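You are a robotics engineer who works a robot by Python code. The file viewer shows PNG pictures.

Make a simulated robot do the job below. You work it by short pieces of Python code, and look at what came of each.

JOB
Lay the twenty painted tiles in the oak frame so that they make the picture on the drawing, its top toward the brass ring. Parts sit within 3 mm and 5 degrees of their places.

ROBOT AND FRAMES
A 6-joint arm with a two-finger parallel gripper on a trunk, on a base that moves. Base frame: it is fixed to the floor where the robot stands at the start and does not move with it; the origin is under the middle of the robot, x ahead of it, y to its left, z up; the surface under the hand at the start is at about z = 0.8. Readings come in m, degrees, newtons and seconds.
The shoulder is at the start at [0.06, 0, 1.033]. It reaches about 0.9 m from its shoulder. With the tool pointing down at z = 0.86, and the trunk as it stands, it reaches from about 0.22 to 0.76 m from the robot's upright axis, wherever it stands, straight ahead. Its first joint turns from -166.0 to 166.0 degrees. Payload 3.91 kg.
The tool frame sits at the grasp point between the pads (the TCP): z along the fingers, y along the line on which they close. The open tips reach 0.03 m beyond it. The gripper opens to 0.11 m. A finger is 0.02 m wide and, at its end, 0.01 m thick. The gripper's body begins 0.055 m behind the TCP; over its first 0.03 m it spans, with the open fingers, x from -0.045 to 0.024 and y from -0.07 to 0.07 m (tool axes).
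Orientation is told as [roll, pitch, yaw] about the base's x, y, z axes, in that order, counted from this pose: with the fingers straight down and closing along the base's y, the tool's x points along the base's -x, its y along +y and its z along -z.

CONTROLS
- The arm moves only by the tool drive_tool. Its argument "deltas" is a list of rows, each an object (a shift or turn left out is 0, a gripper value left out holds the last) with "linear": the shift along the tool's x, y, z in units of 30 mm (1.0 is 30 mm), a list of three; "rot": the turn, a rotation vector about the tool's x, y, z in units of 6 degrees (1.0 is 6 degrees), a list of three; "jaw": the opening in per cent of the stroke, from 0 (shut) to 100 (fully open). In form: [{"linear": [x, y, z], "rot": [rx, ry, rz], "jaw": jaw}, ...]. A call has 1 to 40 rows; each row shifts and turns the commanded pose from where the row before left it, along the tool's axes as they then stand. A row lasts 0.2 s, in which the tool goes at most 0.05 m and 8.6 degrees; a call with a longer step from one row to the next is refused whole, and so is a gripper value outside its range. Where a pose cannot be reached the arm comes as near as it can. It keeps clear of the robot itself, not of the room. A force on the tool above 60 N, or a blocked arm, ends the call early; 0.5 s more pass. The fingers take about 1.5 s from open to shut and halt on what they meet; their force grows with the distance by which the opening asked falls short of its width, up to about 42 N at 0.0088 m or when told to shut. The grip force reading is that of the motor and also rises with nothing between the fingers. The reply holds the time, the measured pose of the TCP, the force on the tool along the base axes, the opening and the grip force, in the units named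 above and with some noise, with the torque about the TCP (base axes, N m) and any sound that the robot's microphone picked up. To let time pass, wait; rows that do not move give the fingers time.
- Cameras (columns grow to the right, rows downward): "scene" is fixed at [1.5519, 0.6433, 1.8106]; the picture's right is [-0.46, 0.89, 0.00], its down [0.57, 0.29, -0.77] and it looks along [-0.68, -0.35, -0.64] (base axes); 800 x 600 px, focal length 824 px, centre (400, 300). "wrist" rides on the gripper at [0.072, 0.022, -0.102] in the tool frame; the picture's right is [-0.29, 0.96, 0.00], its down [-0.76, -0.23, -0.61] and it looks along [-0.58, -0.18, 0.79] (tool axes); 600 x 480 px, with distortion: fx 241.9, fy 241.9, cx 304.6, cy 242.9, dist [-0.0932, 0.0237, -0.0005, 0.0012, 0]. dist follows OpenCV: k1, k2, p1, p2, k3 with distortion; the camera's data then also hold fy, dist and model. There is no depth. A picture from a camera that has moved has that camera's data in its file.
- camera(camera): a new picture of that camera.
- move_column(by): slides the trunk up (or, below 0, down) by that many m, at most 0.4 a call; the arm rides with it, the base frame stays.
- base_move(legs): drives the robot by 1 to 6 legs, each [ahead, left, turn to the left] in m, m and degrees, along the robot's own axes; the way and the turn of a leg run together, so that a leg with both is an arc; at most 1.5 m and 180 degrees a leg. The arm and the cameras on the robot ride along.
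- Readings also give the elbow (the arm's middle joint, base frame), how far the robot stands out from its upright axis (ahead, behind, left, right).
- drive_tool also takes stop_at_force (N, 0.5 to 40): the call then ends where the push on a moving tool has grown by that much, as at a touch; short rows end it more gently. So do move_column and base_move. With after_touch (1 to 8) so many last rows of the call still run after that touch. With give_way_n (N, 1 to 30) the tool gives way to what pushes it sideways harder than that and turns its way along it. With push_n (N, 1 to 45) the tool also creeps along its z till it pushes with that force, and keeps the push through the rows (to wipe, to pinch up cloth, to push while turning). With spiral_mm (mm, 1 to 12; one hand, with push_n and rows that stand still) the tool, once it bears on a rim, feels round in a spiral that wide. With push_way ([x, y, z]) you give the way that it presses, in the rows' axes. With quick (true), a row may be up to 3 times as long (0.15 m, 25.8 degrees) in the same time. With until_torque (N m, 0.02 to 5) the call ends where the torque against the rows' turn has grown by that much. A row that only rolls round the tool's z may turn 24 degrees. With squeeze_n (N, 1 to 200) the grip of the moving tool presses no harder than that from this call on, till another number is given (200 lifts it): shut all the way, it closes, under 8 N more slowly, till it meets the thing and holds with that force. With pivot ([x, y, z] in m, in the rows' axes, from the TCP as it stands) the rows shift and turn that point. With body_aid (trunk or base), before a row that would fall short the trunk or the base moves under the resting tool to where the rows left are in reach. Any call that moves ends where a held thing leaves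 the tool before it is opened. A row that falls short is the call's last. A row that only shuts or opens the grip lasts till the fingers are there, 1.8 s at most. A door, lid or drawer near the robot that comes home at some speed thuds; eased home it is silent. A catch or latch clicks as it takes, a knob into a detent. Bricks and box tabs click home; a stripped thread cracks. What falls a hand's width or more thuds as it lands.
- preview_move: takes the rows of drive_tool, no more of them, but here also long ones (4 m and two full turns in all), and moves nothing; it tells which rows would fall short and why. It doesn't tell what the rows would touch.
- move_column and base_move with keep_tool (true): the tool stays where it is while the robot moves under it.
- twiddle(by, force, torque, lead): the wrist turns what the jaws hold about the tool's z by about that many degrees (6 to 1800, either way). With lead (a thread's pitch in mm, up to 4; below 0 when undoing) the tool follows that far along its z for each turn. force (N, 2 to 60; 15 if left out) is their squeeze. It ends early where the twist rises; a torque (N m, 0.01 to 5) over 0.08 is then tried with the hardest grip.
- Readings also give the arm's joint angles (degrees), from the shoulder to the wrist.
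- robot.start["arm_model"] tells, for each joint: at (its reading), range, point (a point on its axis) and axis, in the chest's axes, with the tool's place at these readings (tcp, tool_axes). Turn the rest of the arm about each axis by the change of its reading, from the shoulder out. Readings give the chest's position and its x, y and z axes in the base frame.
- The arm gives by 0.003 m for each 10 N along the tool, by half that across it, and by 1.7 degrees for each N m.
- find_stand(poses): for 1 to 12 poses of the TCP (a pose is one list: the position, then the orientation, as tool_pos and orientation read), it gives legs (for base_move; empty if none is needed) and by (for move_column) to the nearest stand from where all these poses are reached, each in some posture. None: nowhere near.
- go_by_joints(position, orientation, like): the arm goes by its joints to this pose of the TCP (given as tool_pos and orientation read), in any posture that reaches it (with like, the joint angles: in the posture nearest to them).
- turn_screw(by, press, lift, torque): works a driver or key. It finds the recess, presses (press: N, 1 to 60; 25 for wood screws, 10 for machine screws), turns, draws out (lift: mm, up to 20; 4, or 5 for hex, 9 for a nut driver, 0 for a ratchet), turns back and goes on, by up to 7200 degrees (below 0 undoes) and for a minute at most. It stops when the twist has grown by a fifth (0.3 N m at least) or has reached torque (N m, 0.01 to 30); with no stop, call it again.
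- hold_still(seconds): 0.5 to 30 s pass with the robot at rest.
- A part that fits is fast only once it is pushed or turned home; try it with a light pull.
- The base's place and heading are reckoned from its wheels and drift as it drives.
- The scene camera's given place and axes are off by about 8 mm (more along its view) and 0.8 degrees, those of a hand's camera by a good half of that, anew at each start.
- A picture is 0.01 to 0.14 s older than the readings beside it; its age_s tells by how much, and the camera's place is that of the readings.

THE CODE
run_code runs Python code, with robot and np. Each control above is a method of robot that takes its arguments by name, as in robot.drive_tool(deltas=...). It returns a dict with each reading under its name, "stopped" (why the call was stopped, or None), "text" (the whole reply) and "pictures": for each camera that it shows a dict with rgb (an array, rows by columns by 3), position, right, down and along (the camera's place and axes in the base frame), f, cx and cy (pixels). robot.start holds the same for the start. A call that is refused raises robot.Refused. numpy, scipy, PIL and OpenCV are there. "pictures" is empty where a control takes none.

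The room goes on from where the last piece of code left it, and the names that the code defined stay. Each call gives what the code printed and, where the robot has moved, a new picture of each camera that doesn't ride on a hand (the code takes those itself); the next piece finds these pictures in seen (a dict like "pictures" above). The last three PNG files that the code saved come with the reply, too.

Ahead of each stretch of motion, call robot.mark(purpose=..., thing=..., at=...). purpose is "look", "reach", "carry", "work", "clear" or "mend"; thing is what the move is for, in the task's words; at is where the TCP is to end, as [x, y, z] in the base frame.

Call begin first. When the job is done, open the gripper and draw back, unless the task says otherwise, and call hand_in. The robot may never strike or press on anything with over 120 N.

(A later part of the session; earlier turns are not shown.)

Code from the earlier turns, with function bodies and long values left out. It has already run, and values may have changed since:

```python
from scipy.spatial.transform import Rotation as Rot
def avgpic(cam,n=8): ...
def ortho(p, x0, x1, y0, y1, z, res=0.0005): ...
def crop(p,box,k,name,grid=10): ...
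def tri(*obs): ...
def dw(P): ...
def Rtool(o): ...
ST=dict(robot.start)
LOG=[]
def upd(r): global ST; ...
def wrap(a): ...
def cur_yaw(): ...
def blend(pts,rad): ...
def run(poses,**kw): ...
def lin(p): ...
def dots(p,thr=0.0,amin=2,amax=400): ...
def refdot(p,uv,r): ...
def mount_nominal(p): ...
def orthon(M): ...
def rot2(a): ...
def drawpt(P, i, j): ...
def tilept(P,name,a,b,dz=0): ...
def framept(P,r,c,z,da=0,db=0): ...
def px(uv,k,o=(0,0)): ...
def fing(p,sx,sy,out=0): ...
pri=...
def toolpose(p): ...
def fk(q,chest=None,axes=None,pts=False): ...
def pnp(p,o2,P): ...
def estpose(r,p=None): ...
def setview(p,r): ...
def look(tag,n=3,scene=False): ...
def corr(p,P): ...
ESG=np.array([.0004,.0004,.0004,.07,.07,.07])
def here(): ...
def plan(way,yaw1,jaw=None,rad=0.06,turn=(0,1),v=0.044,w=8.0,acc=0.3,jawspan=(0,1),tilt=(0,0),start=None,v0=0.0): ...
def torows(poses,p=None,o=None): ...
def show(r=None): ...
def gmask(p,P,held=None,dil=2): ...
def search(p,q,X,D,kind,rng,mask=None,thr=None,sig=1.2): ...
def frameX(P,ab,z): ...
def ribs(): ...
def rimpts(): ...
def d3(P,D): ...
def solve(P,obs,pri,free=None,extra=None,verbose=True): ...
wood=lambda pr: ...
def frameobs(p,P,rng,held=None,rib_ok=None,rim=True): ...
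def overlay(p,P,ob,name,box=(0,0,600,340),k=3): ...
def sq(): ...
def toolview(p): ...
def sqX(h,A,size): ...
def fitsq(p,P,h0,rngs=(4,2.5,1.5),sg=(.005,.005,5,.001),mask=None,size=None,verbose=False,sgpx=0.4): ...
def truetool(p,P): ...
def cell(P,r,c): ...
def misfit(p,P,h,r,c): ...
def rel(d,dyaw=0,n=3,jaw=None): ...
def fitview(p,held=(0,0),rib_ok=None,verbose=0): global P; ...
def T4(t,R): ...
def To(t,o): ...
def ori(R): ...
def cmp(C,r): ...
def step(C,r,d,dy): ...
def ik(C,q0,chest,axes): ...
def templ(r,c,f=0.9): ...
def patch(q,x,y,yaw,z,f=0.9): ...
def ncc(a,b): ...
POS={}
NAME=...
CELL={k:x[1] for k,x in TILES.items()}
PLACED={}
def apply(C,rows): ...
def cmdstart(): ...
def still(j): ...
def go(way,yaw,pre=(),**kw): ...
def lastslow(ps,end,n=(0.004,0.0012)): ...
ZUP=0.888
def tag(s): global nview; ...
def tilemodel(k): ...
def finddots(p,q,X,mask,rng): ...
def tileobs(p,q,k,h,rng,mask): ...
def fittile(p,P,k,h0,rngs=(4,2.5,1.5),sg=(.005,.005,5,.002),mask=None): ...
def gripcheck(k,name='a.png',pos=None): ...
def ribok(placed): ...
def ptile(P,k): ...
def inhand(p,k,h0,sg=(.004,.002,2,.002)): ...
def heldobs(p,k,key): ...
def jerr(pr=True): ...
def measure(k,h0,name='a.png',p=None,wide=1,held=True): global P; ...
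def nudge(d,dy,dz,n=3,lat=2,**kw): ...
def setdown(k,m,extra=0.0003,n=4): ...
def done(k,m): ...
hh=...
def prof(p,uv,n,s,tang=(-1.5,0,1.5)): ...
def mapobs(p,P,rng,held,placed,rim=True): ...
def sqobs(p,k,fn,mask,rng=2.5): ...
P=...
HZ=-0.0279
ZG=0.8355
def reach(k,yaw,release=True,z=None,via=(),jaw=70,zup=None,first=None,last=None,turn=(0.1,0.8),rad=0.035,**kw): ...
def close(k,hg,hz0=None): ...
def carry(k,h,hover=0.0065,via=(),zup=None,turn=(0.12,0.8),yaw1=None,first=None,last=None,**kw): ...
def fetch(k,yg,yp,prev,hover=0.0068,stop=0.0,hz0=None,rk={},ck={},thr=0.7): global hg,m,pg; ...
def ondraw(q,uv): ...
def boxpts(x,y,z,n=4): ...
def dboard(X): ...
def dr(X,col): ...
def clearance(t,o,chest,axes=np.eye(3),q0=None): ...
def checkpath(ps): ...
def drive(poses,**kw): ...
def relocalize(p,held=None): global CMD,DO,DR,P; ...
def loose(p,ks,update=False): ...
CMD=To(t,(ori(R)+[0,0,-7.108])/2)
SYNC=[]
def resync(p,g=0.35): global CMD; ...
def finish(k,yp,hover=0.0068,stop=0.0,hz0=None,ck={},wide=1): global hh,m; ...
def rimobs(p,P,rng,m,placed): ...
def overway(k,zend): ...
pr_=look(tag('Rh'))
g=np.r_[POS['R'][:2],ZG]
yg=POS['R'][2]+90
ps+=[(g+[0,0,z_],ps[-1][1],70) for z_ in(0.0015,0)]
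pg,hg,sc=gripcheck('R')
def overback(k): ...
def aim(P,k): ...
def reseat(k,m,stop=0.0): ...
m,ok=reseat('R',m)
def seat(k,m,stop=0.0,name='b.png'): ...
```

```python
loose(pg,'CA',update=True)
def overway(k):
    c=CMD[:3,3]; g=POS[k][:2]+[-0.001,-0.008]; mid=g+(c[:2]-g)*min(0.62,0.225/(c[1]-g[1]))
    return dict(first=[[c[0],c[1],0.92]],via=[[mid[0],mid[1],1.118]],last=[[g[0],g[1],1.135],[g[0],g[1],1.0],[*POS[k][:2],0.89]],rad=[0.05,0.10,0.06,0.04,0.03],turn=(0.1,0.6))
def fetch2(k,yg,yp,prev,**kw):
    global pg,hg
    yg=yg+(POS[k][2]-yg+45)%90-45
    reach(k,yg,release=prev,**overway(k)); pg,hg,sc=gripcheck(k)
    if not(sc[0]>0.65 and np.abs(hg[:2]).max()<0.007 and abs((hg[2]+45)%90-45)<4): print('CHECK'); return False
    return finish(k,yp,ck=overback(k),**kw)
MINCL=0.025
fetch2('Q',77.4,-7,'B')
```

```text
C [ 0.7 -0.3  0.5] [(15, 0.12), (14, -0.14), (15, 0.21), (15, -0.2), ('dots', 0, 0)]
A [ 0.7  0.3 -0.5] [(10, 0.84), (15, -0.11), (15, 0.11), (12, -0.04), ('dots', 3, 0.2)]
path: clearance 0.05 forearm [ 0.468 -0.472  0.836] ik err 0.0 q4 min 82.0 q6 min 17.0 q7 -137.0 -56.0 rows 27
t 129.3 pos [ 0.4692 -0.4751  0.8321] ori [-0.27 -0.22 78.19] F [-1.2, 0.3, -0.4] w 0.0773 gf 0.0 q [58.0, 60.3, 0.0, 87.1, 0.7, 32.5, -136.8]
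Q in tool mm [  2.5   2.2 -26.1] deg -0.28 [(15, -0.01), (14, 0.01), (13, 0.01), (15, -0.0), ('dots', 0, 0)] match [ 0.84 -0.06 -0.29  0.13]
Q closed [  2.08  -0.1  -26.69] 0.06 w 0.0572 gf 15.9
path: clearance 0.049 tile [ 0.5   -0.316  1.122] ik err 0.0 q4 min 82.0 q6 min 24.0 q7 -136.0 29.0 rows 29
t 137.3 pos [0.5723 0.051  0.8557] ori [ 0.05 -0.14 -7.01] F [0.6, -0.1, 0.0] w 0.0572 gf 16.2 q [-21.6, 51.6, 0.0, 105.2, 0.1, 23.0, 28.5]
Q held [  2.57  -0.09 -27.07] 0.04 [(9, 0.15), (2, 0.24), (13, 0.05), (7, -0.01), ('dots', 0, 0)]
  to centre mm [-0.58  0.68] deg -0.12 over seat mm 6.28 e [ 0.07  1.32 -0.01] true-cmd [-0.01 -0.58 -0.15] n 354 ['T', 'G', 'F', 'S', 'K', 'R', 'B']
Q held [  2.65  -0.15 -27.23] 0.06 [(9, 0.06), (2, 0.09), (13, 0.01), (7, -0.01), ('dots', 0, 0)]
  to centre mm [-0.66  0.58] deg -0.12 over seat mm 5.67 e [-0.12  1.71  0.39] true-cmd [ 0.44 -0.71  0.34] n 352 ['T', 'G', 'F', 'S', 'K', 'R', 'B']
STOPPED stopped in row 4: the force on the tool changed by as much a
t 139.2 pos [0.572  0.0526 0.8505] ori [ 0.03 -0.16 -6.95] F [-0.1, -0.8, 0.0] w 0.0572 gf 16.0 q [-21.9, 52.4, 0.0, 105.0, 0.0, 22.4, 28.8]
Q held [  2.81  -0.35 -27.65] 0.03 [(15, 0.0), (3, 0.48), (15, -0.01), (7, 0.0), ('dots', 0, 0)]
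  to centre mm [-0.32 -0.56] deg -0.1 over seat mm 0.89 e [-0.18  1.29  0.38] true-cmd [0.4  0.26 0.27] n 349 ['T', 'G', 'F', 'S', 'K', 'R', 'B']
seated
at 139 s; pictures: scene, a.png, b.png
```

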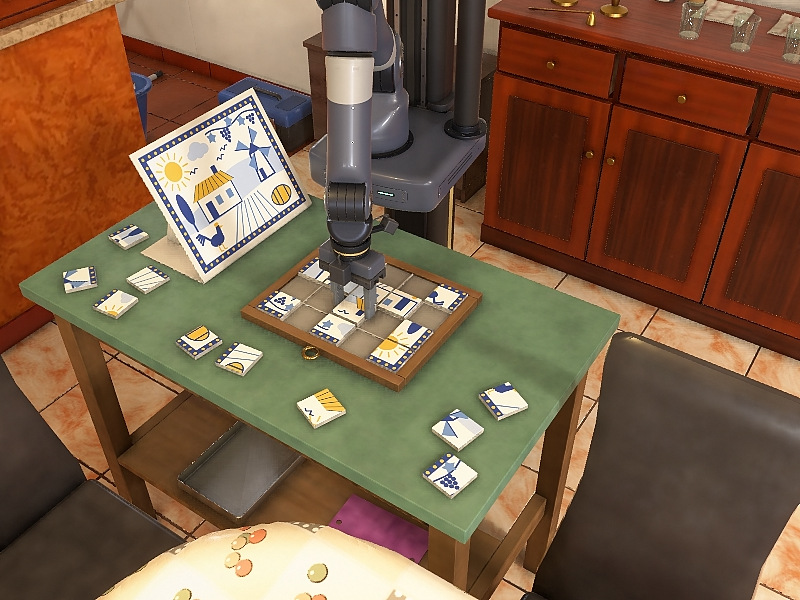

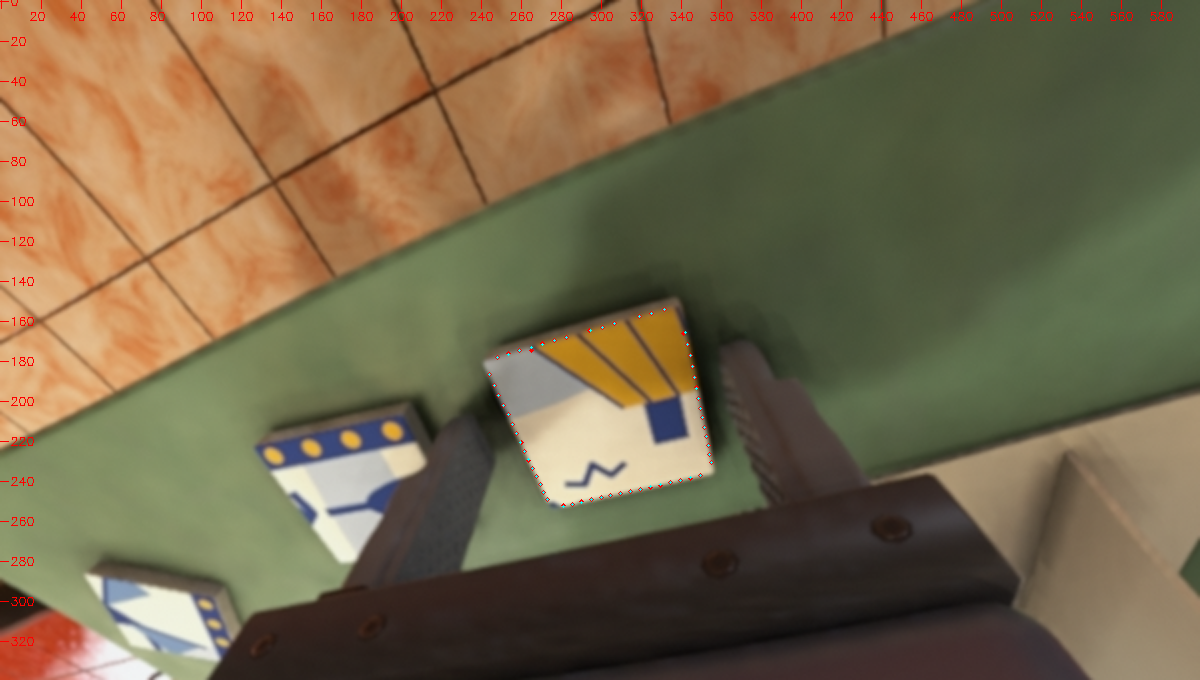

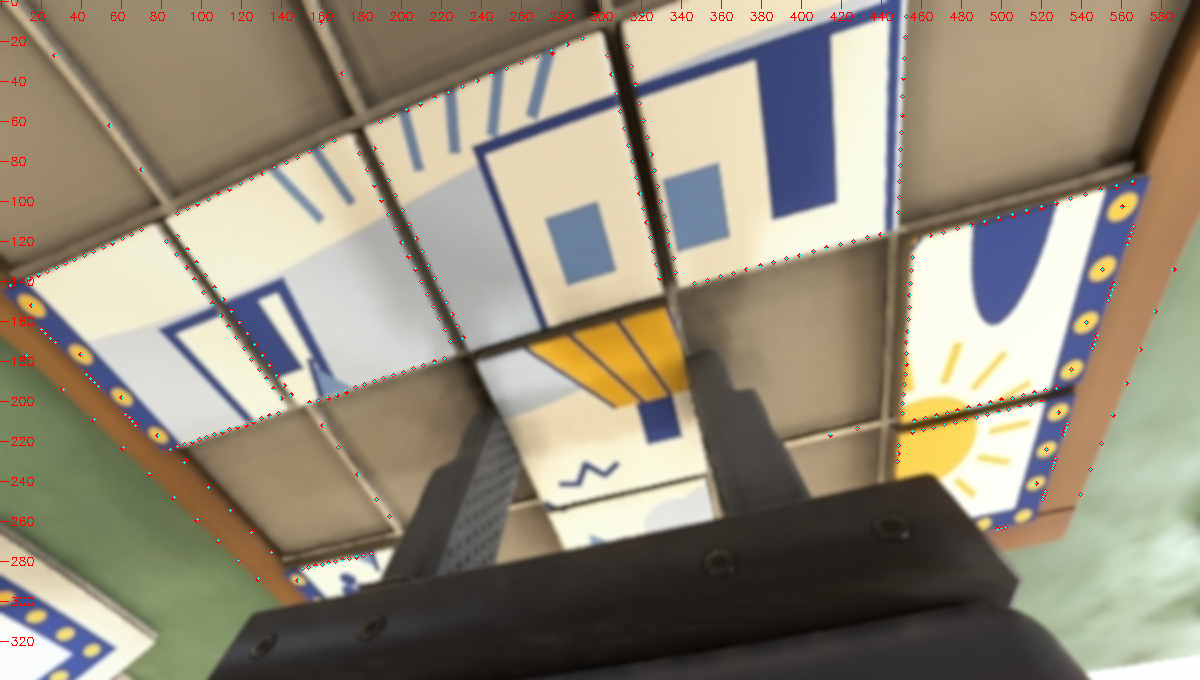

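```python
for r in LOG[-34:]:
    if 'CMD' not in r: continue
    t,R=estpose(r); C=r['CMD']; print(r['t'],C[:3,3].round(3),'err',((t-C[:3,3])*1000).round(1),'rot',Rot.from_matrix(R@C[:3,:3].T).as_rotvec(degrees=True).round(2),r['chest position'],r['chest axes'][2])
print(np.round(SYNC,2))
```

```text
62.7 [0.634 0.045 0.857] err [-0.6  0.8 -1.2] rot [-0.11 -0.08 -0.03] [0.0006, -0.0001, 1.0329] [0.0013, 0.0006, 1.0]
63.3 [0.634 0.044 0.856] err [-0.2  1.3 -2.1] rot [-0.24  0.12  0.17] [0.0006, -0.0001, 1.0329] [0.0013, 0.0006, 1.0]
64.6 [0.633 0.044 0.851] err [-1.2  0.7 -1.4] rot [-0.23  0.15  0.1 ] [0.0006, -0.0001, 1.0329] [0.0013, 0.0005, 1.0]
65.2 [0.633 0.044 0.851] err [-0.8  1.5 -0.9] rot [-0.23  0.08  0.17] [0.0005, -0.0001, 1.0329] [0.0012, 0.0006, 1.0]
69.7 [ 0.523 -0.178  0.836] err [-0.2  1.3 -0.1] rot [ 0.2  -0.02 -0.12] [0.0005, -0.0003, 1.0332] [0.0009, 0.0, 1.0]
70.9 [ 0.523 -0.178  0.836] err [ 0.1  2.1 -0.5] rot [0.2  0.2  0.38] [0.0005, -0.0003, 1.0332] [0.001, 0.0, 1.0]
75.8 [0.521 0.12  0.857] err [ 0.4  0.8 -2.4] rot [ 0.1  -0.18  0.27] [0.0014, -0.0003, 1.0329] [0.0009, 0.0008, 1.0]
77.1 [0.521 0.12  0.852] err [ 0.6 -0.1 -1.4] rot [ 0.1  -0.18  0.26] [0.0014, -0.0003, 1.0329] [0.0009, 0.0008, 1.0]
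77.7 [0.521 0.12  0.852] err [ 0.1  0.3 -1.4] rot [ 0.04 -0.1   0.38] [0.0013, -0.0003, 1.0329] [0.0009, 0.0008, 1.0]
84.4 [ 0.744 -0.253  0.836] err [ 1.9 -2.4  0.4] rot [0.03 0.14 0.4 ] [0.1671, -0.0866, 1.133] [0.0011, 0.0, 1.0]
86.0 [ 0.744 -0.253  0.837] err [ 2.7 -1.4  1.5] rot [ 0.23 -0.24 -0.03] [0.167, -0.0866, 1.133] [0.0011, 0.0, 1.0]
90.9 [ 0.498 -0.061  0.857] err [ 0.6 -1.5 -0.9] rot [ 0.02 -0.14 -0.09] [0.1664, -0.0848, 1.1313] [0.0007, 0.0005, 1.0]
92.5 [ 0.498 -0.061  0.851] err [ 0.5 -1.3 -0.4] rot [ 0.03  0.04 -0.01] [0.1663, -0.0848, 1.1313] [0.0005, 0.0006, 1.0]
93.0 [ 0.498 -0.061  0.851] err [ 1.  -0.9 -0.9] rot [0.03 0.04 0.05] [0.1664, -0.0848, 1.1313] [0.0006, 0.0005, 1.0]
98.6 [ 0.353 -0.462  0.885] err [ 2.2 -3.5 -0.4] rot [ 0.08 -0.07  0.23] [0.1653, -0.087, 1.1322] [0.0001, -0.0006, 1.0]
100.2 [ 0.354 -0.467  0.836] err [ 1.7 -2.3 -1. ] rot [ 0.12 -0.18  0.18] [0.1653, -0.0871, 1.1322] [0.0002, -0.0007, 1.0]
101.4 [ 0.354 -0.467  0.836] err [ 1.8 -2.4 -1.3] rot [ 0.19 -0.16  0.25] [0.1653, -0.0871, 1.1322] [0.0001, -0.0007, 1.0]
107.3 [ 0.62  -0.08   0.856] err [ 1.4  0.3 -1.3] rot [-0.22  0.01  0.33] [0.167, -0.0856, 1.1309] [0.0009, 0.0005, 1.0]
107.9 [ 0.62  -0.08   0.855] err [ 0.7 -1.  -0.8] rot [-0.17  0.01  0.53] [0.167, -0.0856, 1.1309] [0.0009, 0.0005, 1.0]
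109.0 [ 0.62  -0.08   0.853] err [ 0.8 -1.6 -0.5] rot [-0.17  0.01  0.53] [0.167, -0.0856, 1.1309] [0.0009, 0.0005, 1.0]
110.7 [ 0.62  -0.079  0.849] err [ 0.4 -1.9 -0.5] rot [-0.09 -0.25  0.21] [0.167, -0.0856, 1.1309] [0.0009, 0.0005, 1.0]
111.3 [ 0.62  -0.079  0.849] err [ 0.2 -1.9 -1.1] rot [-0.09 -0.26  0.21] [0.1669, -0.0856, 1.1309] [0.0008, 0.0005, 1.0]
115.4 [0.8   0.231 0.836] err [-0.3 -1.   0.2] rot [ 0.06 -0.23 -0.07] [0.1662, -0.0856, 1.1314] [0.0012, 0.0013, 1.0]
116.5 [0.8   0.231 0.836] err [-0.5 -1.4  0.2] rot [-0.04 -0.17 -0.12] [0.1662, -0.0856, 1.1314] [0.0012, 0.0012, 1.0]
121.1 [0.513 0.06  0.857] err [-0.6 -1.1  0.9] rot [-0.15 -0.07  0.15] [0.1665, -0.0851, 1.132] [0.0006, 0.0009, 1.0]
122.2 [0.513 0.059 0.85 ] err [-0.2 -1.6  0.4] rot [-0.18  0.01  0.07] [0.1665, -0.085, 1.132] [0.0007, 0.0009, 1.0]
122.9 [0.513 0.059 0.85 ] err [ 0.6 -1.6  0.6] rot [-0.19  0.03  0.13] [0.1665, -0.0851, 1.132] [0.0006, 0.0009, 1.0]
129.3 [ 0.468 -0.472  0.836] err [ 1.4 -3.3 -3.4] rot [ 0.16 -0.31  0.14] [0.1662, -0.0879, 1.1302] [0.0004, -0.0007, 1.0]
130.4 [ 0.468 -0.472  0.836] err [ 1.3 -3.1 -2.2] rot [ 0.13 -0.28  0.19] [0.1662, -0.0878, 1.1302] [0.0004, -0.0006, 1.0]
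137.3 [0.572 0.053 0.856] err [ 0.  -1.9 -0. ] rot [ 0.03 -0.15  0.11] [0.1669, -0.0859, 1.1318] [0.0008, 0.0009, 1.0]
137.7 [0.572 0.053 0.855] err [ 0.5 -2.4  0. ] rot [ 0.02 -0.12  0.21] [0.167, -0.0859, 1.1318] [0.0008, 0.0009, 1.0]
139.2 [0.571 0.054 0.851] err [ 0.6 -1.1  0. ] rot [ 0.   -0.13  0.27] [0.1669, -0.086, 1.1318] [0.0008, 0.0008, 1.0]
[[-0.11 -0.84 -0.7   0.04 -0.07 -0.06]
 [ 0.93  1.17 -0.55 -0.3  -0.04  0.28]
 [-0.67 -0.08  0.86 -0.15 -0.07  0.13]
 [-0.01 -0.58 -0.15  0.08 -0.18  0.08]]
at 139 s; pictures: none, as the robot has not moved
```

```python
def seat(k,m,stop=0.0,name='b.png'):
    h0=m['h'].copy()
    if np.linalg.norm(m['d'])>0.0007 or abs(m['dy'])>0.6:
        nudge(m['d']*0.7,m['dy'],min(0,max(0.0054,stop+0.0016)-m['over']),n=2,lat=1); m=measure(k,hh,None)
        if np.linalg.norm(m['d'])>0.0013: print('still off'); return m,False
    nudge(m['d']*0.6,m['dy'] if abs(m['dy'])>0.35 else 0,stop-m['over']-(0.0001 if stop==0 else 0),n=4 if stop==0 else 2,lat=1,stop_at_force=3.5); show()
    m=measure(k,hh,name); return m,m['over']<max(stop+0.0008,0.0025) and np.linalg.norm(m['dc'])<0.0015
def reach(k,yaw,release=True,z=None,via=(),jaw=70,zup=None,first=None,last=None,turn=(0.1,0.8),rad=0.035,off=(0,0),**kw):
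    g=np.r_[POS[k][:2]+off,ZG if z is None else z]; c=CMD[:3,3].copy(); zup=zup or ZUP
    way=([[c[0],c[1],zup]] if first is None else first)+list(via)+([[g[0],g[1],zup]] if last is None else last)+[g+[0,0,0.007]]
    ps=go(way,yaw,jaw=jaw,jawspan=(0.15,1),rad=rad,turn=turn,**kw)
    ps+=[(g+[0,0,z_],ps[-1][1],jaw) for z_ in(0.003,0.001,0)]
    if checkpath(ps)[0]<MINCL: raise RuntimeError('path check')
    if release:
        robot.mark(purpose='clear',thing=NAME[release],at=c.tolist()); drive([still(61)])
    robot.mark(purpose='reach',thing=NAME[k],at=g.tolist())
    drive(ps); show()
print(POS['M'],POS['L'],POS['O'])
POS['M'][:2]+=[0,-0.001]
wp=[0.735,-0.27,0.90]
fetch('M',-132,-7,'Q',thr=0.65,rk=dict(via=[wp],last=[[*POS['M'][:2],0.90]],rad=[0.035,0.12,0.035],turn=(0.08,0.7),z=ZG+0.0007),ck=dict(first=[[*POS['M'][:2],0.90]],via=[wp],rad=[0.035,0.12,0.035],turn=(0.3,0.85)))
```

```text
[   0.70958263   -0.47169167 -133.5247827 ] [  0.73563005  -0.36124014 -93.08245483] [  0.65284525  -0.35652911 -13.84542138]
path: clearance 0.035 forearm [ 0.71  -0.473  0.836] ik err 0.0 q4 min 45.0 q6 min 24.0 q7 27.0 107.0 rows 28
path: clearance 0.035 forearm [ 0.71  -0.473  0.836] ik err 0.0 q4 min 45.0 q6 min 24.0 q7 27.0 107.0 rows 28
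t 146.3 pos [ 0.7091 -0.4749  0.835 ] ori [  -0.08    0.03 -133.42] F [-0.2, 0.3, 0.4] w 0.0772 gf 0.1 q [38.7, 77.3, 0.0, 43.9, 0.0, 58.8, 94.7]
M in tool mm [ -1.   -0.6 -27.6] deg 0.87 [(13, 0.04), (15, 0.05), (14, -0.25), (12, -0.08), ('dots', 4, 0.15)] match [0.77 0.1  0.05 0.11]
M closed [ -0.44   0.16 -27.54] 0.38 w 0.057 gf 15.8
path: clearance 0.041 forearm [ 0.71  -0.473  0.845] ik err 0.0 q4 min 45.0 q6 min 18.0 q7 5.0 103.0 rows 29
t 154.3 pos [ 0.5584 -0.0712  0.8563] ori [ 0.26  0.13 -7.08] F [0.1, 0.2, 0.3] w 0.057 gf 15.5 q [-2.3, 49.6, 0.0, 112.3, 1.1, 18.2, 8.3]
M held [  0.15   0.17 -28.06] 0.37 [(11, 0.09), (4, -0.03), (15, 0.1), (8, 0.1), ('dots', 2, 0.23)]
  to centre mm [-0.33  0.66] deg -0.42 over seat mm 6.67 e [0.94 0.91 0.7 ] true-cmd [-0.17 -0.89  0.38] n 249 ['F', 'N', 'K', 'R', 'B', 'Q']
t 155.3 pos [ 0.5588 -0.0702  0.8498] ori [-0.01 -0.07 -7.42] F [0.0, 0.0, -0.4] w 0.057 gf 16.2 q [-2.7, 50.7, 0.0, 112.1, 0.0, 17.1, 10.1]
M held [  0.34   0.11 -28.32] 0.29 [(14, 0.15), (4, -0.19), (15, 0.2), (8, 0.0), ('dots', 2, 0.28)]
  to centre mm [-0.14 -0.14] deg 0.02 over seat mm -0.04 e [0.16 1.34 0.84] true-cmd [-0.35  0.2   0.56] n 236 ['F', 'N', 'K', 'B', 'Q']
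seated
at 155 s; pictures: scene, a.png, b.png
```

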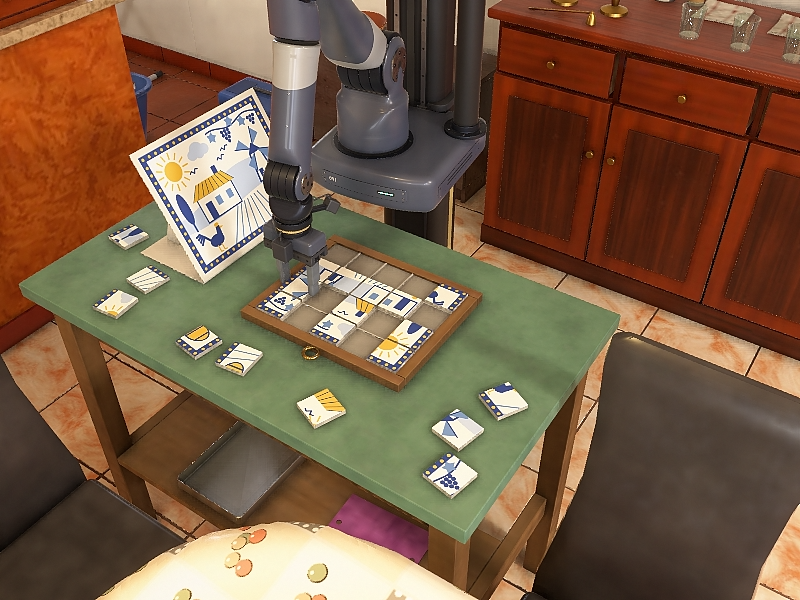

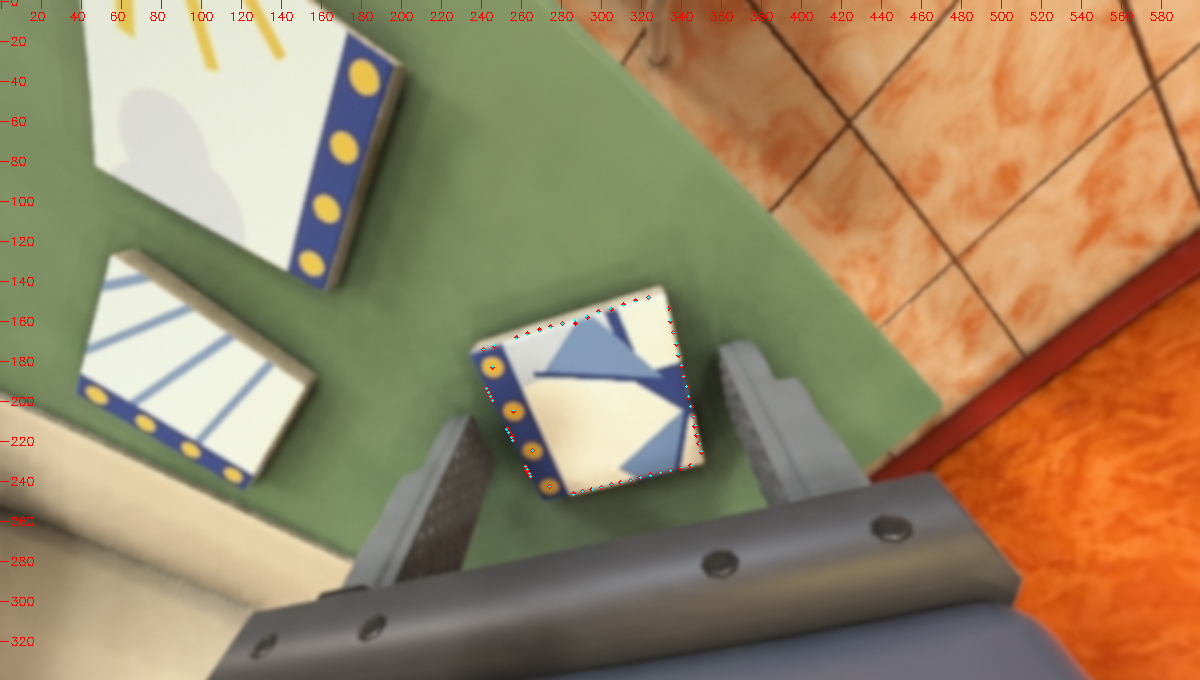

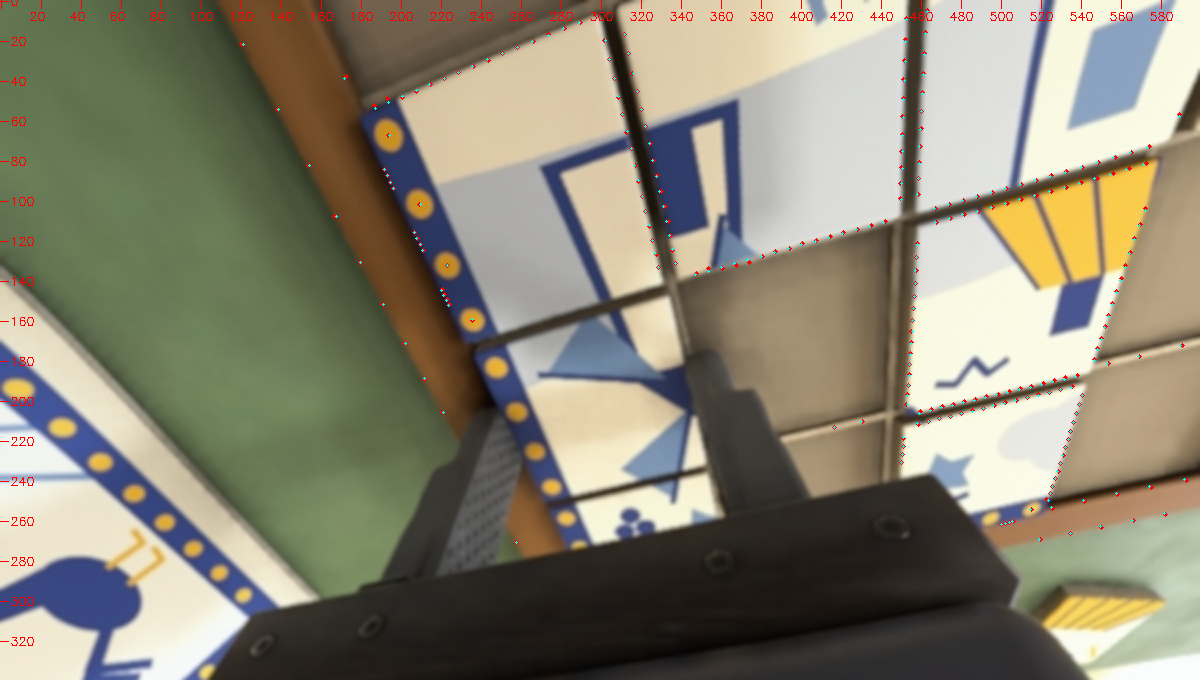

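```python
loose(pg,'LO',update=True)
wp=[0.745,-0.24,0.895]; MINCL=0.022
fetch('L',-3,83,'M',thr=0.65,rk=dict(via=[wp],last=[[*(POS['L'][:2]+[0.003,0]),0.895]],rad=[0.035,0.08,0.035],z=ZG+0.0005),ck=dict(first=[[*(POS['L'][:2]+[0.003,0]),0.895]],via=[wp],rad=[0.035,0.08,0.035],turn=(0.2,0.85)))
```

```text
L [-0.5 -2.2  0.3] [(12, -0.19), (3, 0.05), (8, 0.07), (15, 0.1), ('dots', 4, 0.28)]
O [-1.3 -0.  -0.3] [(15, -0.2), (14, 0.1), (12, 0.0), (15, 0.11), ('dots', 4, 0.23)]
path: clearance 0.03 cam [ 0.735 -0.363  0.836] ik err 0.0 q4 min 57.0 q6 min 19.0 q7 -26.0 10.0 rows 16
path: clearance 0.03 cam [ 0.735 -0.363  0.836] ik err 0.0 q4 min 57.0 q6 min 19.0 q7 -26.0 10.0 rows 16
t 159.7 pos [ 0.7349 -0.365   0.8352] ori [ 0.04  0.14 -2.92] F [0.3, 0.0, -0.4] w 0.0773 gf 0.0 q [28.7, 71.8, 0.0, 56.8, 0.0, 51.5, -25.8]
L in tool mm [  0.8   1.8 -27.7] deg -89.96 [(12, 0.21), (14, 0.0), (15, 0.01), (15, 0.02), ('dots', 4, 0.17)] match [ 0.9   0.12 -0.03 -0.08]
L closed [  0.21   0.2  -27.79] -90.02 w 0.0572 gf 16.2
path: clearance 0.031 cam [ 0.736 -0.363  0.845] ik err 0.0 q4 min 57.0 q6 min 35.0 q7 -64.0 -20.0 rows 23
t 165.9 pos [0.6433 0.1052 0.8573] ori [ 0.03 -0.13 83.06] F [0.5, 0.2, -1.2] w 0.0572 gf 16.2 q [-24.5, 57.1, 0.0, 87.8, 0.3, 35.0, -58.8]
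L held [  0.29  -0.02 -27.85] -90.06 [(8, 0.01), (12, -0.18), (4, 0.21), (15, -0.01), ('dots', 2, 0.15)]
  to centre mm [-0.43 -0.66] deg -0.13 over seat mm 7.71 e [-0.18  1.09  0.57] true-cmd [0.27 0.5  0.97] n 250 ['T', 'G', 'H', 'N', 'S', 'B', 'Q']
L held [  0.39  -0.13 -28.31] -90.0 [(8, -0.11), (14, 0.11), (4, 0.03), (15, 0.09), ('dots', 2, 0.19)]
  to centre mm [0.44 0.8 ] deg -0.23 over seat mm 5.15 e [-0.05  1.31  0.5 ] true-cmd [-0.58 -0.74  0.84] n 245 ['T', 'G', 'H', 'N', 'S', 'B', 'Q']
t 168.4 pos [0.6436 0.1039 0.85  ] ori [-0.03 -0.16 83.12] F [-0.1, 0.7, -0.8] w 0.0572 gf 16.1 q [-24.4, 58.0, 0.0, 87.7, 0.3, 34.1, -59.0]
L held [  0.55  -0.15 -28.28] -90.05 [(8, -0.1), (14, 0.1), (4, 0.03), (15, 0.09), ('dots', 2, 0.19)]
  to centre mm [-0.41  0.48] deg -0.14 over seat mm 0.0 e [-0.54  0.93  0.64] true-cmd [-0.12 -1.08  0.91] n 233 ['T', 'H', 'N', 'S', 'B', 'Q']
seated
at 168 s; pictures: scene, a.png, b.png
```

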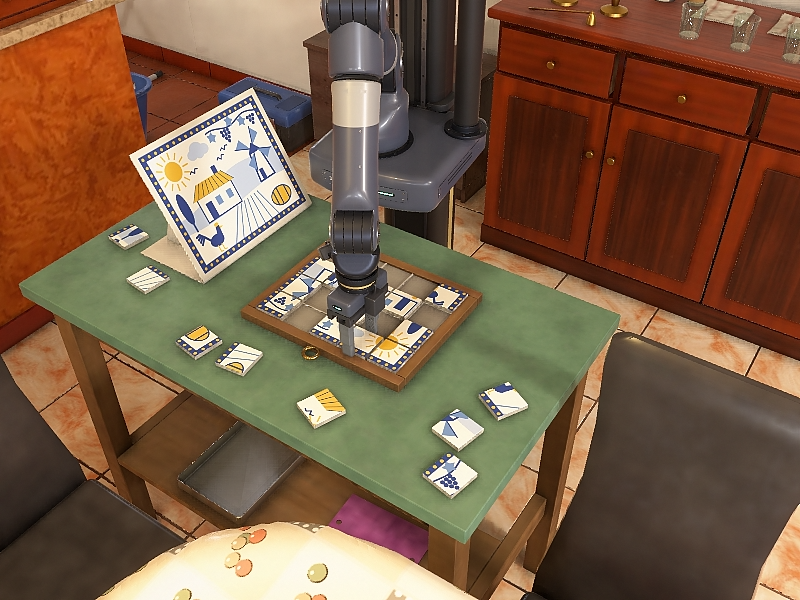

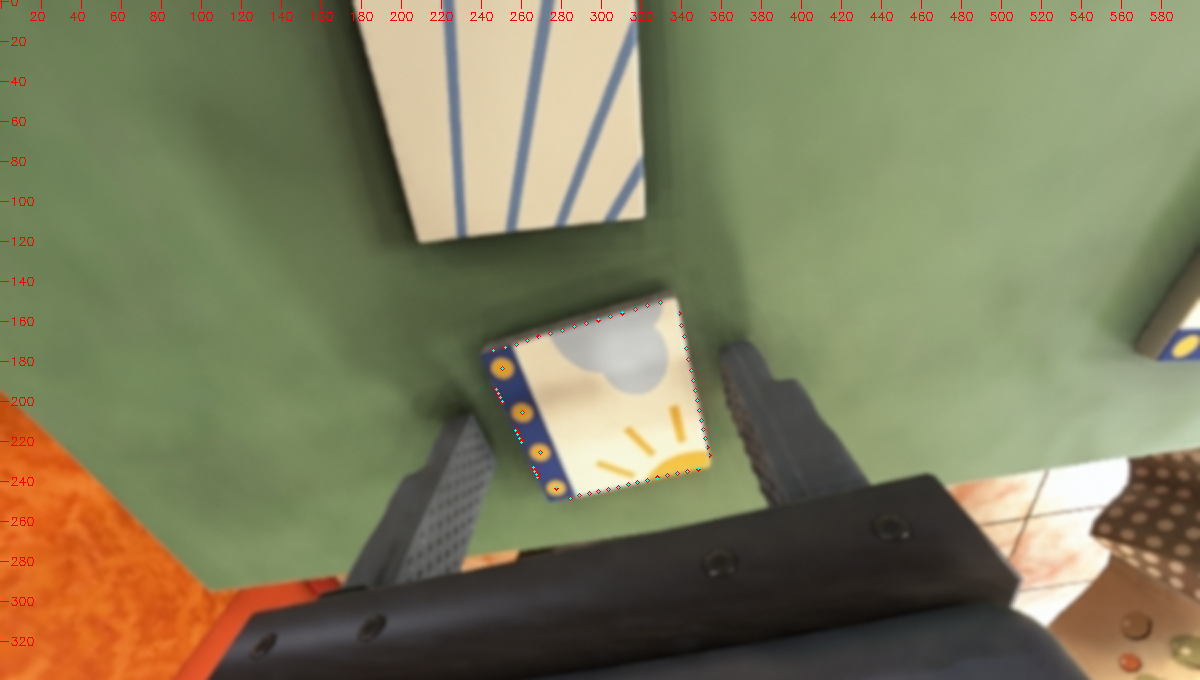

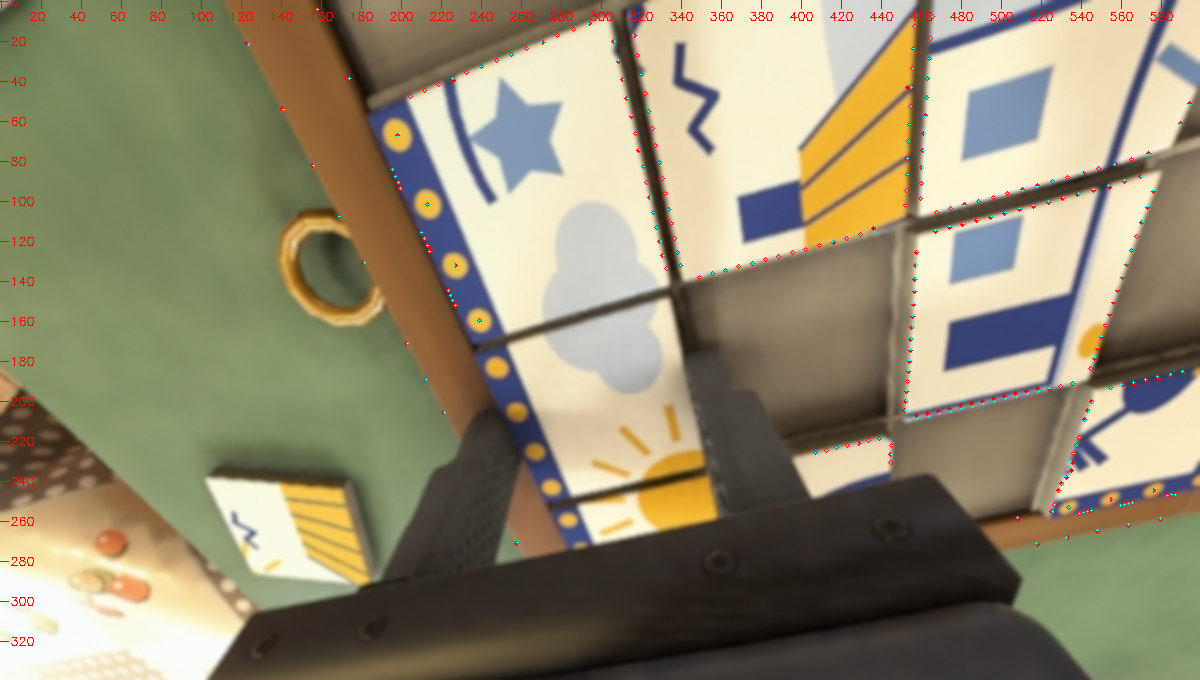

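```python
TIP=0.0325
def close(k,hg,hz0=None):
    c=CMD[:3,3].copy(); hz0=hz0 or HZ
    lag=np.clip(estpose(ST)[0][2]-c[2]+0.0004,-.002,.002); dz=float(np.clip(hz0-(hg[3]+0.3*lag),-.004,.004)); pre=[]
    if abs(dz)>0.0008: c[2]-=dz*0.8; pre=[(c,ori(CMD[:3,:3]),None)]
    robot.mark(purpose='reach',thing=NAME[k],at=c.tolist())
    drive(pre+[(c,ori(CMD[:3,:3]),49)])
    if not 0.055<ST['width']<0.0595: show(); raise RuntimeError('grip')
    p=look(tag(k+'c')); h,info,_=inhand(p,k,[hg[0],0,90*np.round(hg[2]/90),hz0],sg=(.004,.0003,.3,.002))
    print(k,'closed',(h[[0,1,3]]*1000).round(2),h[2].round(2),'w',ST['width'],'gf',ST['gripper_force'])
    if h[3]<-0.0306: raise RuntimeError('shallow grip')
    return h
def lower(k,m):
    """down between laid neighbours till the fingertips are just above them"""
    stop=TIP+m['h'][3]+0.0003
    if np.linalg.norm(m['d'])>0.0006 or abs(m['dy'])>0.6:
        nudge(m['d']*0.7,m['dy'],min(0,max(0.0052,stop+0.001)-m['over']),n=2,lat=1); m=measure(k,hh,None)
        if np.linalg.norm(m['d'])>0.0013: print('still off'); return m,False
    stop=TIP+m['h'][3]+0.0003
    nudge(m['d']*0.6,m['dy'] if abs(m['dy'])>0.35 else 0,min(0,stop-m['over']),n=2,lat=1,stop_at_force=3); show()
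    m=measure(k,hh,'b.png'); e=rot2(-P['fr'][2])@m['dc']
    return m,np.abs(e).max()+abs(m['dy'])*0.0005<0.00085 and m['over']<stop+0.001
def letgo(k,m,name='c.png'):
    robot.mark(purpose='clear',thing=NAME[k],at=CMD[:3,3].tolist()); drive([still(61)]); show()
    return seated(k,m,name)
def seated(k,m,name='c.png'):
    global P
    p=look(tag(k+'r')); key='e_'+p['tag']; P[key]=np.zeros(6); pri[key]=(0,ESG*[2,2,1.5,1,1,1.5])
    for rng in(4,2):
        mo,used=mapobs(p,P,rng,(-m['h'][0],0),[x for x in PLACED if x!=k]); P=solve(P,mo,pri,free=[key],verbose=0)
    h0=np.r_[cell(P,*CELL[k]),P['fr'][2],P['zs'][0]]; mk=gmask(p,P,dil=0)
    h,info,ob=fittile(p,P,k,h0,rngs=(3,2,1.5),sg=(.002,.002,2,.003),mask=mk)
    print(k,'after release: off centre',((h-h0)*[1000,1000,1,1000]).round(2),info)
    overlay(p,P,ob,name,(150,90,450,290),4)
    h,info,ob=fittile(p,P,k,h0,rngs=(3,2,1.5),sg=(.002,.002,2,.0002),mask=mk)
    done(k,dict(dc=h0[:2]-h[:2],dy=h0[2]-h[2])); return p
def finish_drop(k,yp,ck={},wide=1):
    global m,hh
    hh=close(k,hg,-0.0293); carry(k,hh,hover=0.0072,yaw1=yp,**ck); m=measure(k,hh,'b.png',wide=wide); resync(m['p'])
    if np.linalg.norm(m['d'])>0.004: print('CHECK'); return False
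    m,ok=lower(k,m); print('lined up' if ok else 'NOT LINED UP'); return ok
MINCL=0.025
k='P'; yg=74+(POS[k][2]-74+45)%90-45
reach(k,yg,release='L',z=ZG+0.0035,off=(-0.001,0.001),**overway(k)); pg,hg,sc=gripcheck(k)
if sc[0]>0.65 and np.abs(hg[:2]).max()<0.007:
    ck=overback(k); ck['turn']=(0.33,0.9); finish_drop(k,-97,ck=ck)
```

```text
path: clearance 0.048 forearm [ 0.558 -0.484  0.839] ik err 0.0 q4 min 67.0 q6 min 35.0 q7 -125.0 -58.0 rows 29
path: clearance 0.048 forearm [ 0.558 -0.484  0.839] ik err 0.0 q4 min 67.0 q6 min 35.0 q7 -125.0 -58.0 rows 29
t 175.7 pos [ 0.558  -0.4854  0.836 ] ori [ 0.01  0.05 74.02] F [0.2, -0.1, 0.6] w 0.0773 gf 0.0 q [50.2, 64.9, 0.0, 73.2, 0.0, 41.8, -124.2]
P in tool mm [  2.1   0.4 -30.5] deg 89.69 [(15, 0.0), (12, -0.1), (14, 0.08), (15, 0.03), ('dots', 4, 0.2)] match [ 0.91 -0.07 -0.21 -0.01]
P closed [  1.66   0.03 -29.66] 89.85 w 0.0575 gf 16.5
path: clearance 0.048 tile [ 0.55  -0.325  1.123] ik err 0.0 q4 min 68.0 q6 min 29.0 q7 -125.0 139.0 rows 39
t 185.5 pos [0.5304 0.1816 0.8568] ori [  0.23   0.1  -97.3 ] F [-0.2, 0.3, -0.2] w 0.0575 gf 16.5 q [-41.4, 53.1, 0.0, 99.2, -0.2, 27.4, 138.9]
P held [  1.95   0.02 -30.32] 89.9 [(4, -0.72), (12, 0.0), (8, -0.03), (15, 0.21), ('dots', 4, 0.34)]
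  to centre mm [-0.15  3.03] deg 0.13 over seat mm 4.88 e [-1.26 -0.5   0.76] true-cmd [-0.02 -2.89 -1.66] n 184 ['T', 'G', 'H', 'N', 'L']
P held [  1.79   0.17 -29.58] 89.88 [(4, -0.1), (12, -0.14), (7, 0.3), (15, -0.0), ('dots', 4, 0.23)]
  to centre mm [ 0.27 -0.3 ] deg -0.21 over seat mm 6.19 e [-1.12  0.54  0.83] true-cmd [-0.49 -0.8  -0.52] n 180 ['T', 'G', 'H', 'N', 'L']
t 186.9 pos [0.5294 0.1846 0.8547] ori [  0.21  -0.01 -96.81] F [-0.5, 0.3, -0.7] w 0.0575 gf 16.7 q [-41.8, 53.5, 0.0, 98.8, -0.3, 27.5, 138.8]
P held [  1.95   0.03 -30.22] 89.84 [(4, -0.21), (12, -0.0), (8, 0.02), (15, 0.11), ('dots', 4, 0.32)]
  to centre mm [ 0.54 -0.27] deg -0.19 over seat mm 3.14 e [-0.99 -0.3   1.09] true-cmd [-0.77 -0.56  0.04] n 181 ['T', 'G', 'H', 'N', 'L']
lined up
at 187 s; pictures: scene, a.png, b.png
```

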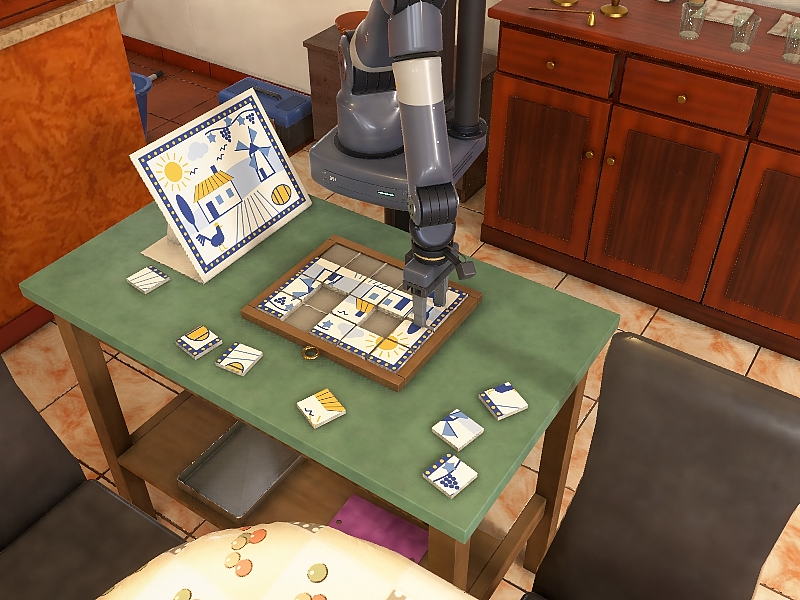

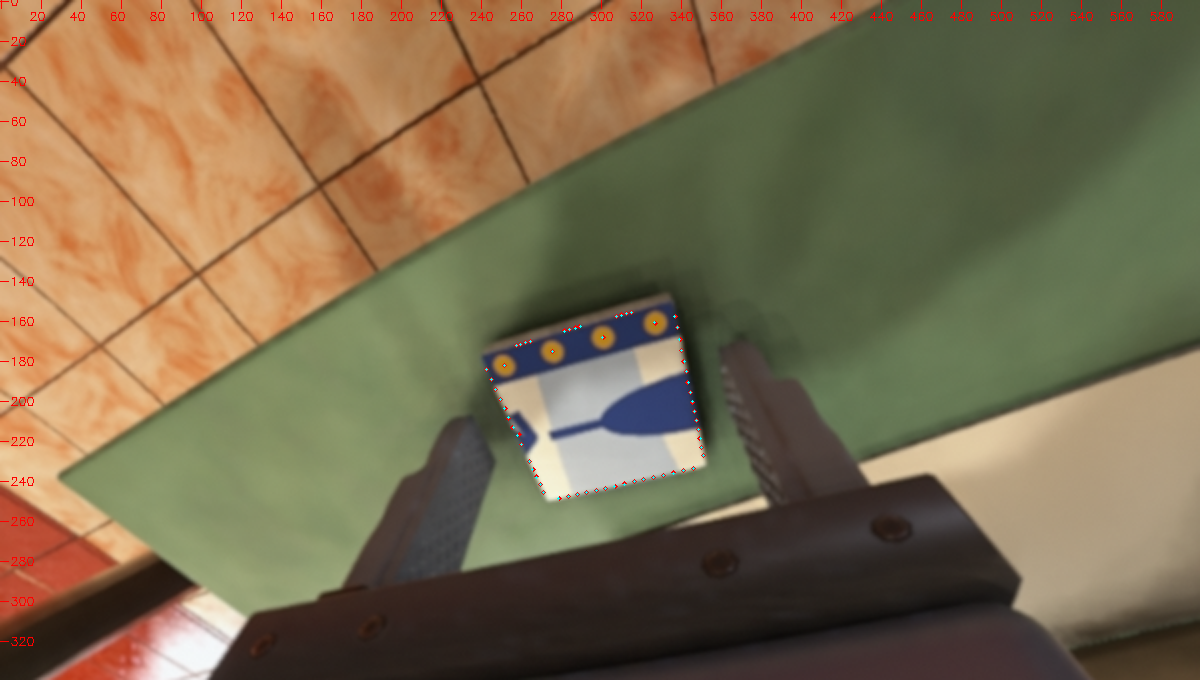

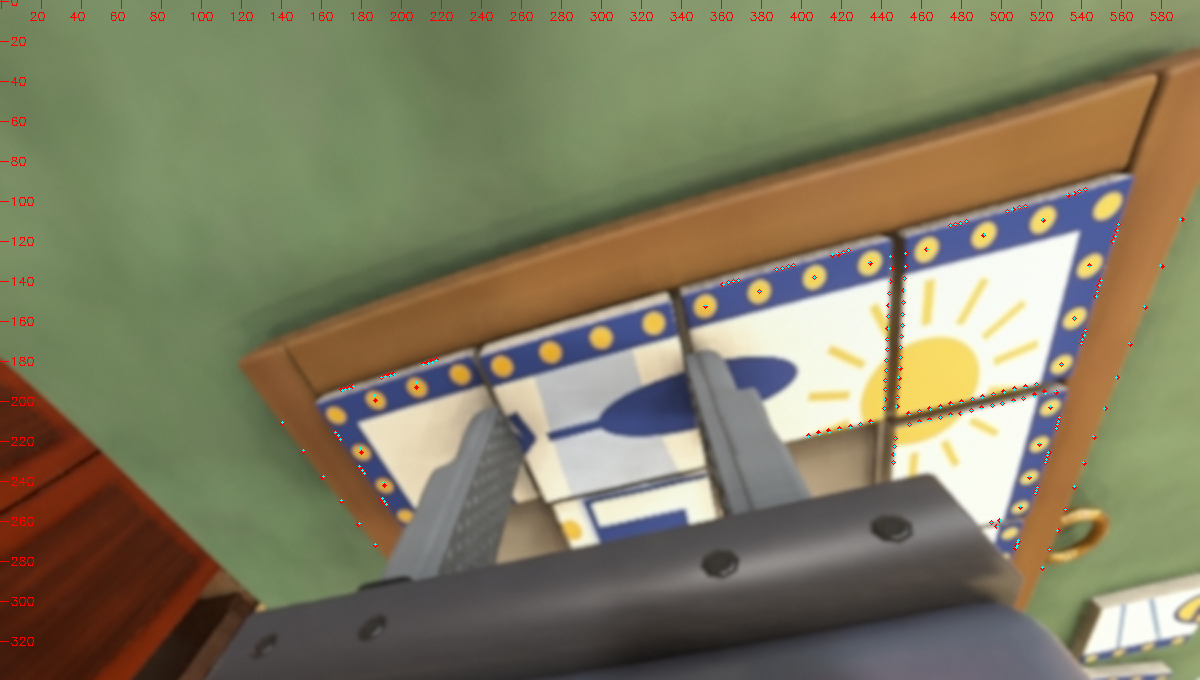

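```python
p=letgo('P',m)
sc_=avgpic('scene',6); crop(sc_,(370,260,490,370),9,'d.png');
```

```text
t 187.7 pos [0.5295 0.1846 0.8546] ori [  0.21  -0.04 -96.81] F [0.1, 0.3, 0.0] w 0.0672 gf 0.1 q [-41.8, 53.5, 0.0, 98.8, -0.3, 27.5, 138.8]
P after release: off centre [-0.06  0.01  0.17 -0.74] [(15, -0.11), (12, 0.01), (14, -0.02), (15, 0.22), ('dots', 4, 0.27)]
at 188 s; pictures: scene, c.png, d.png
```

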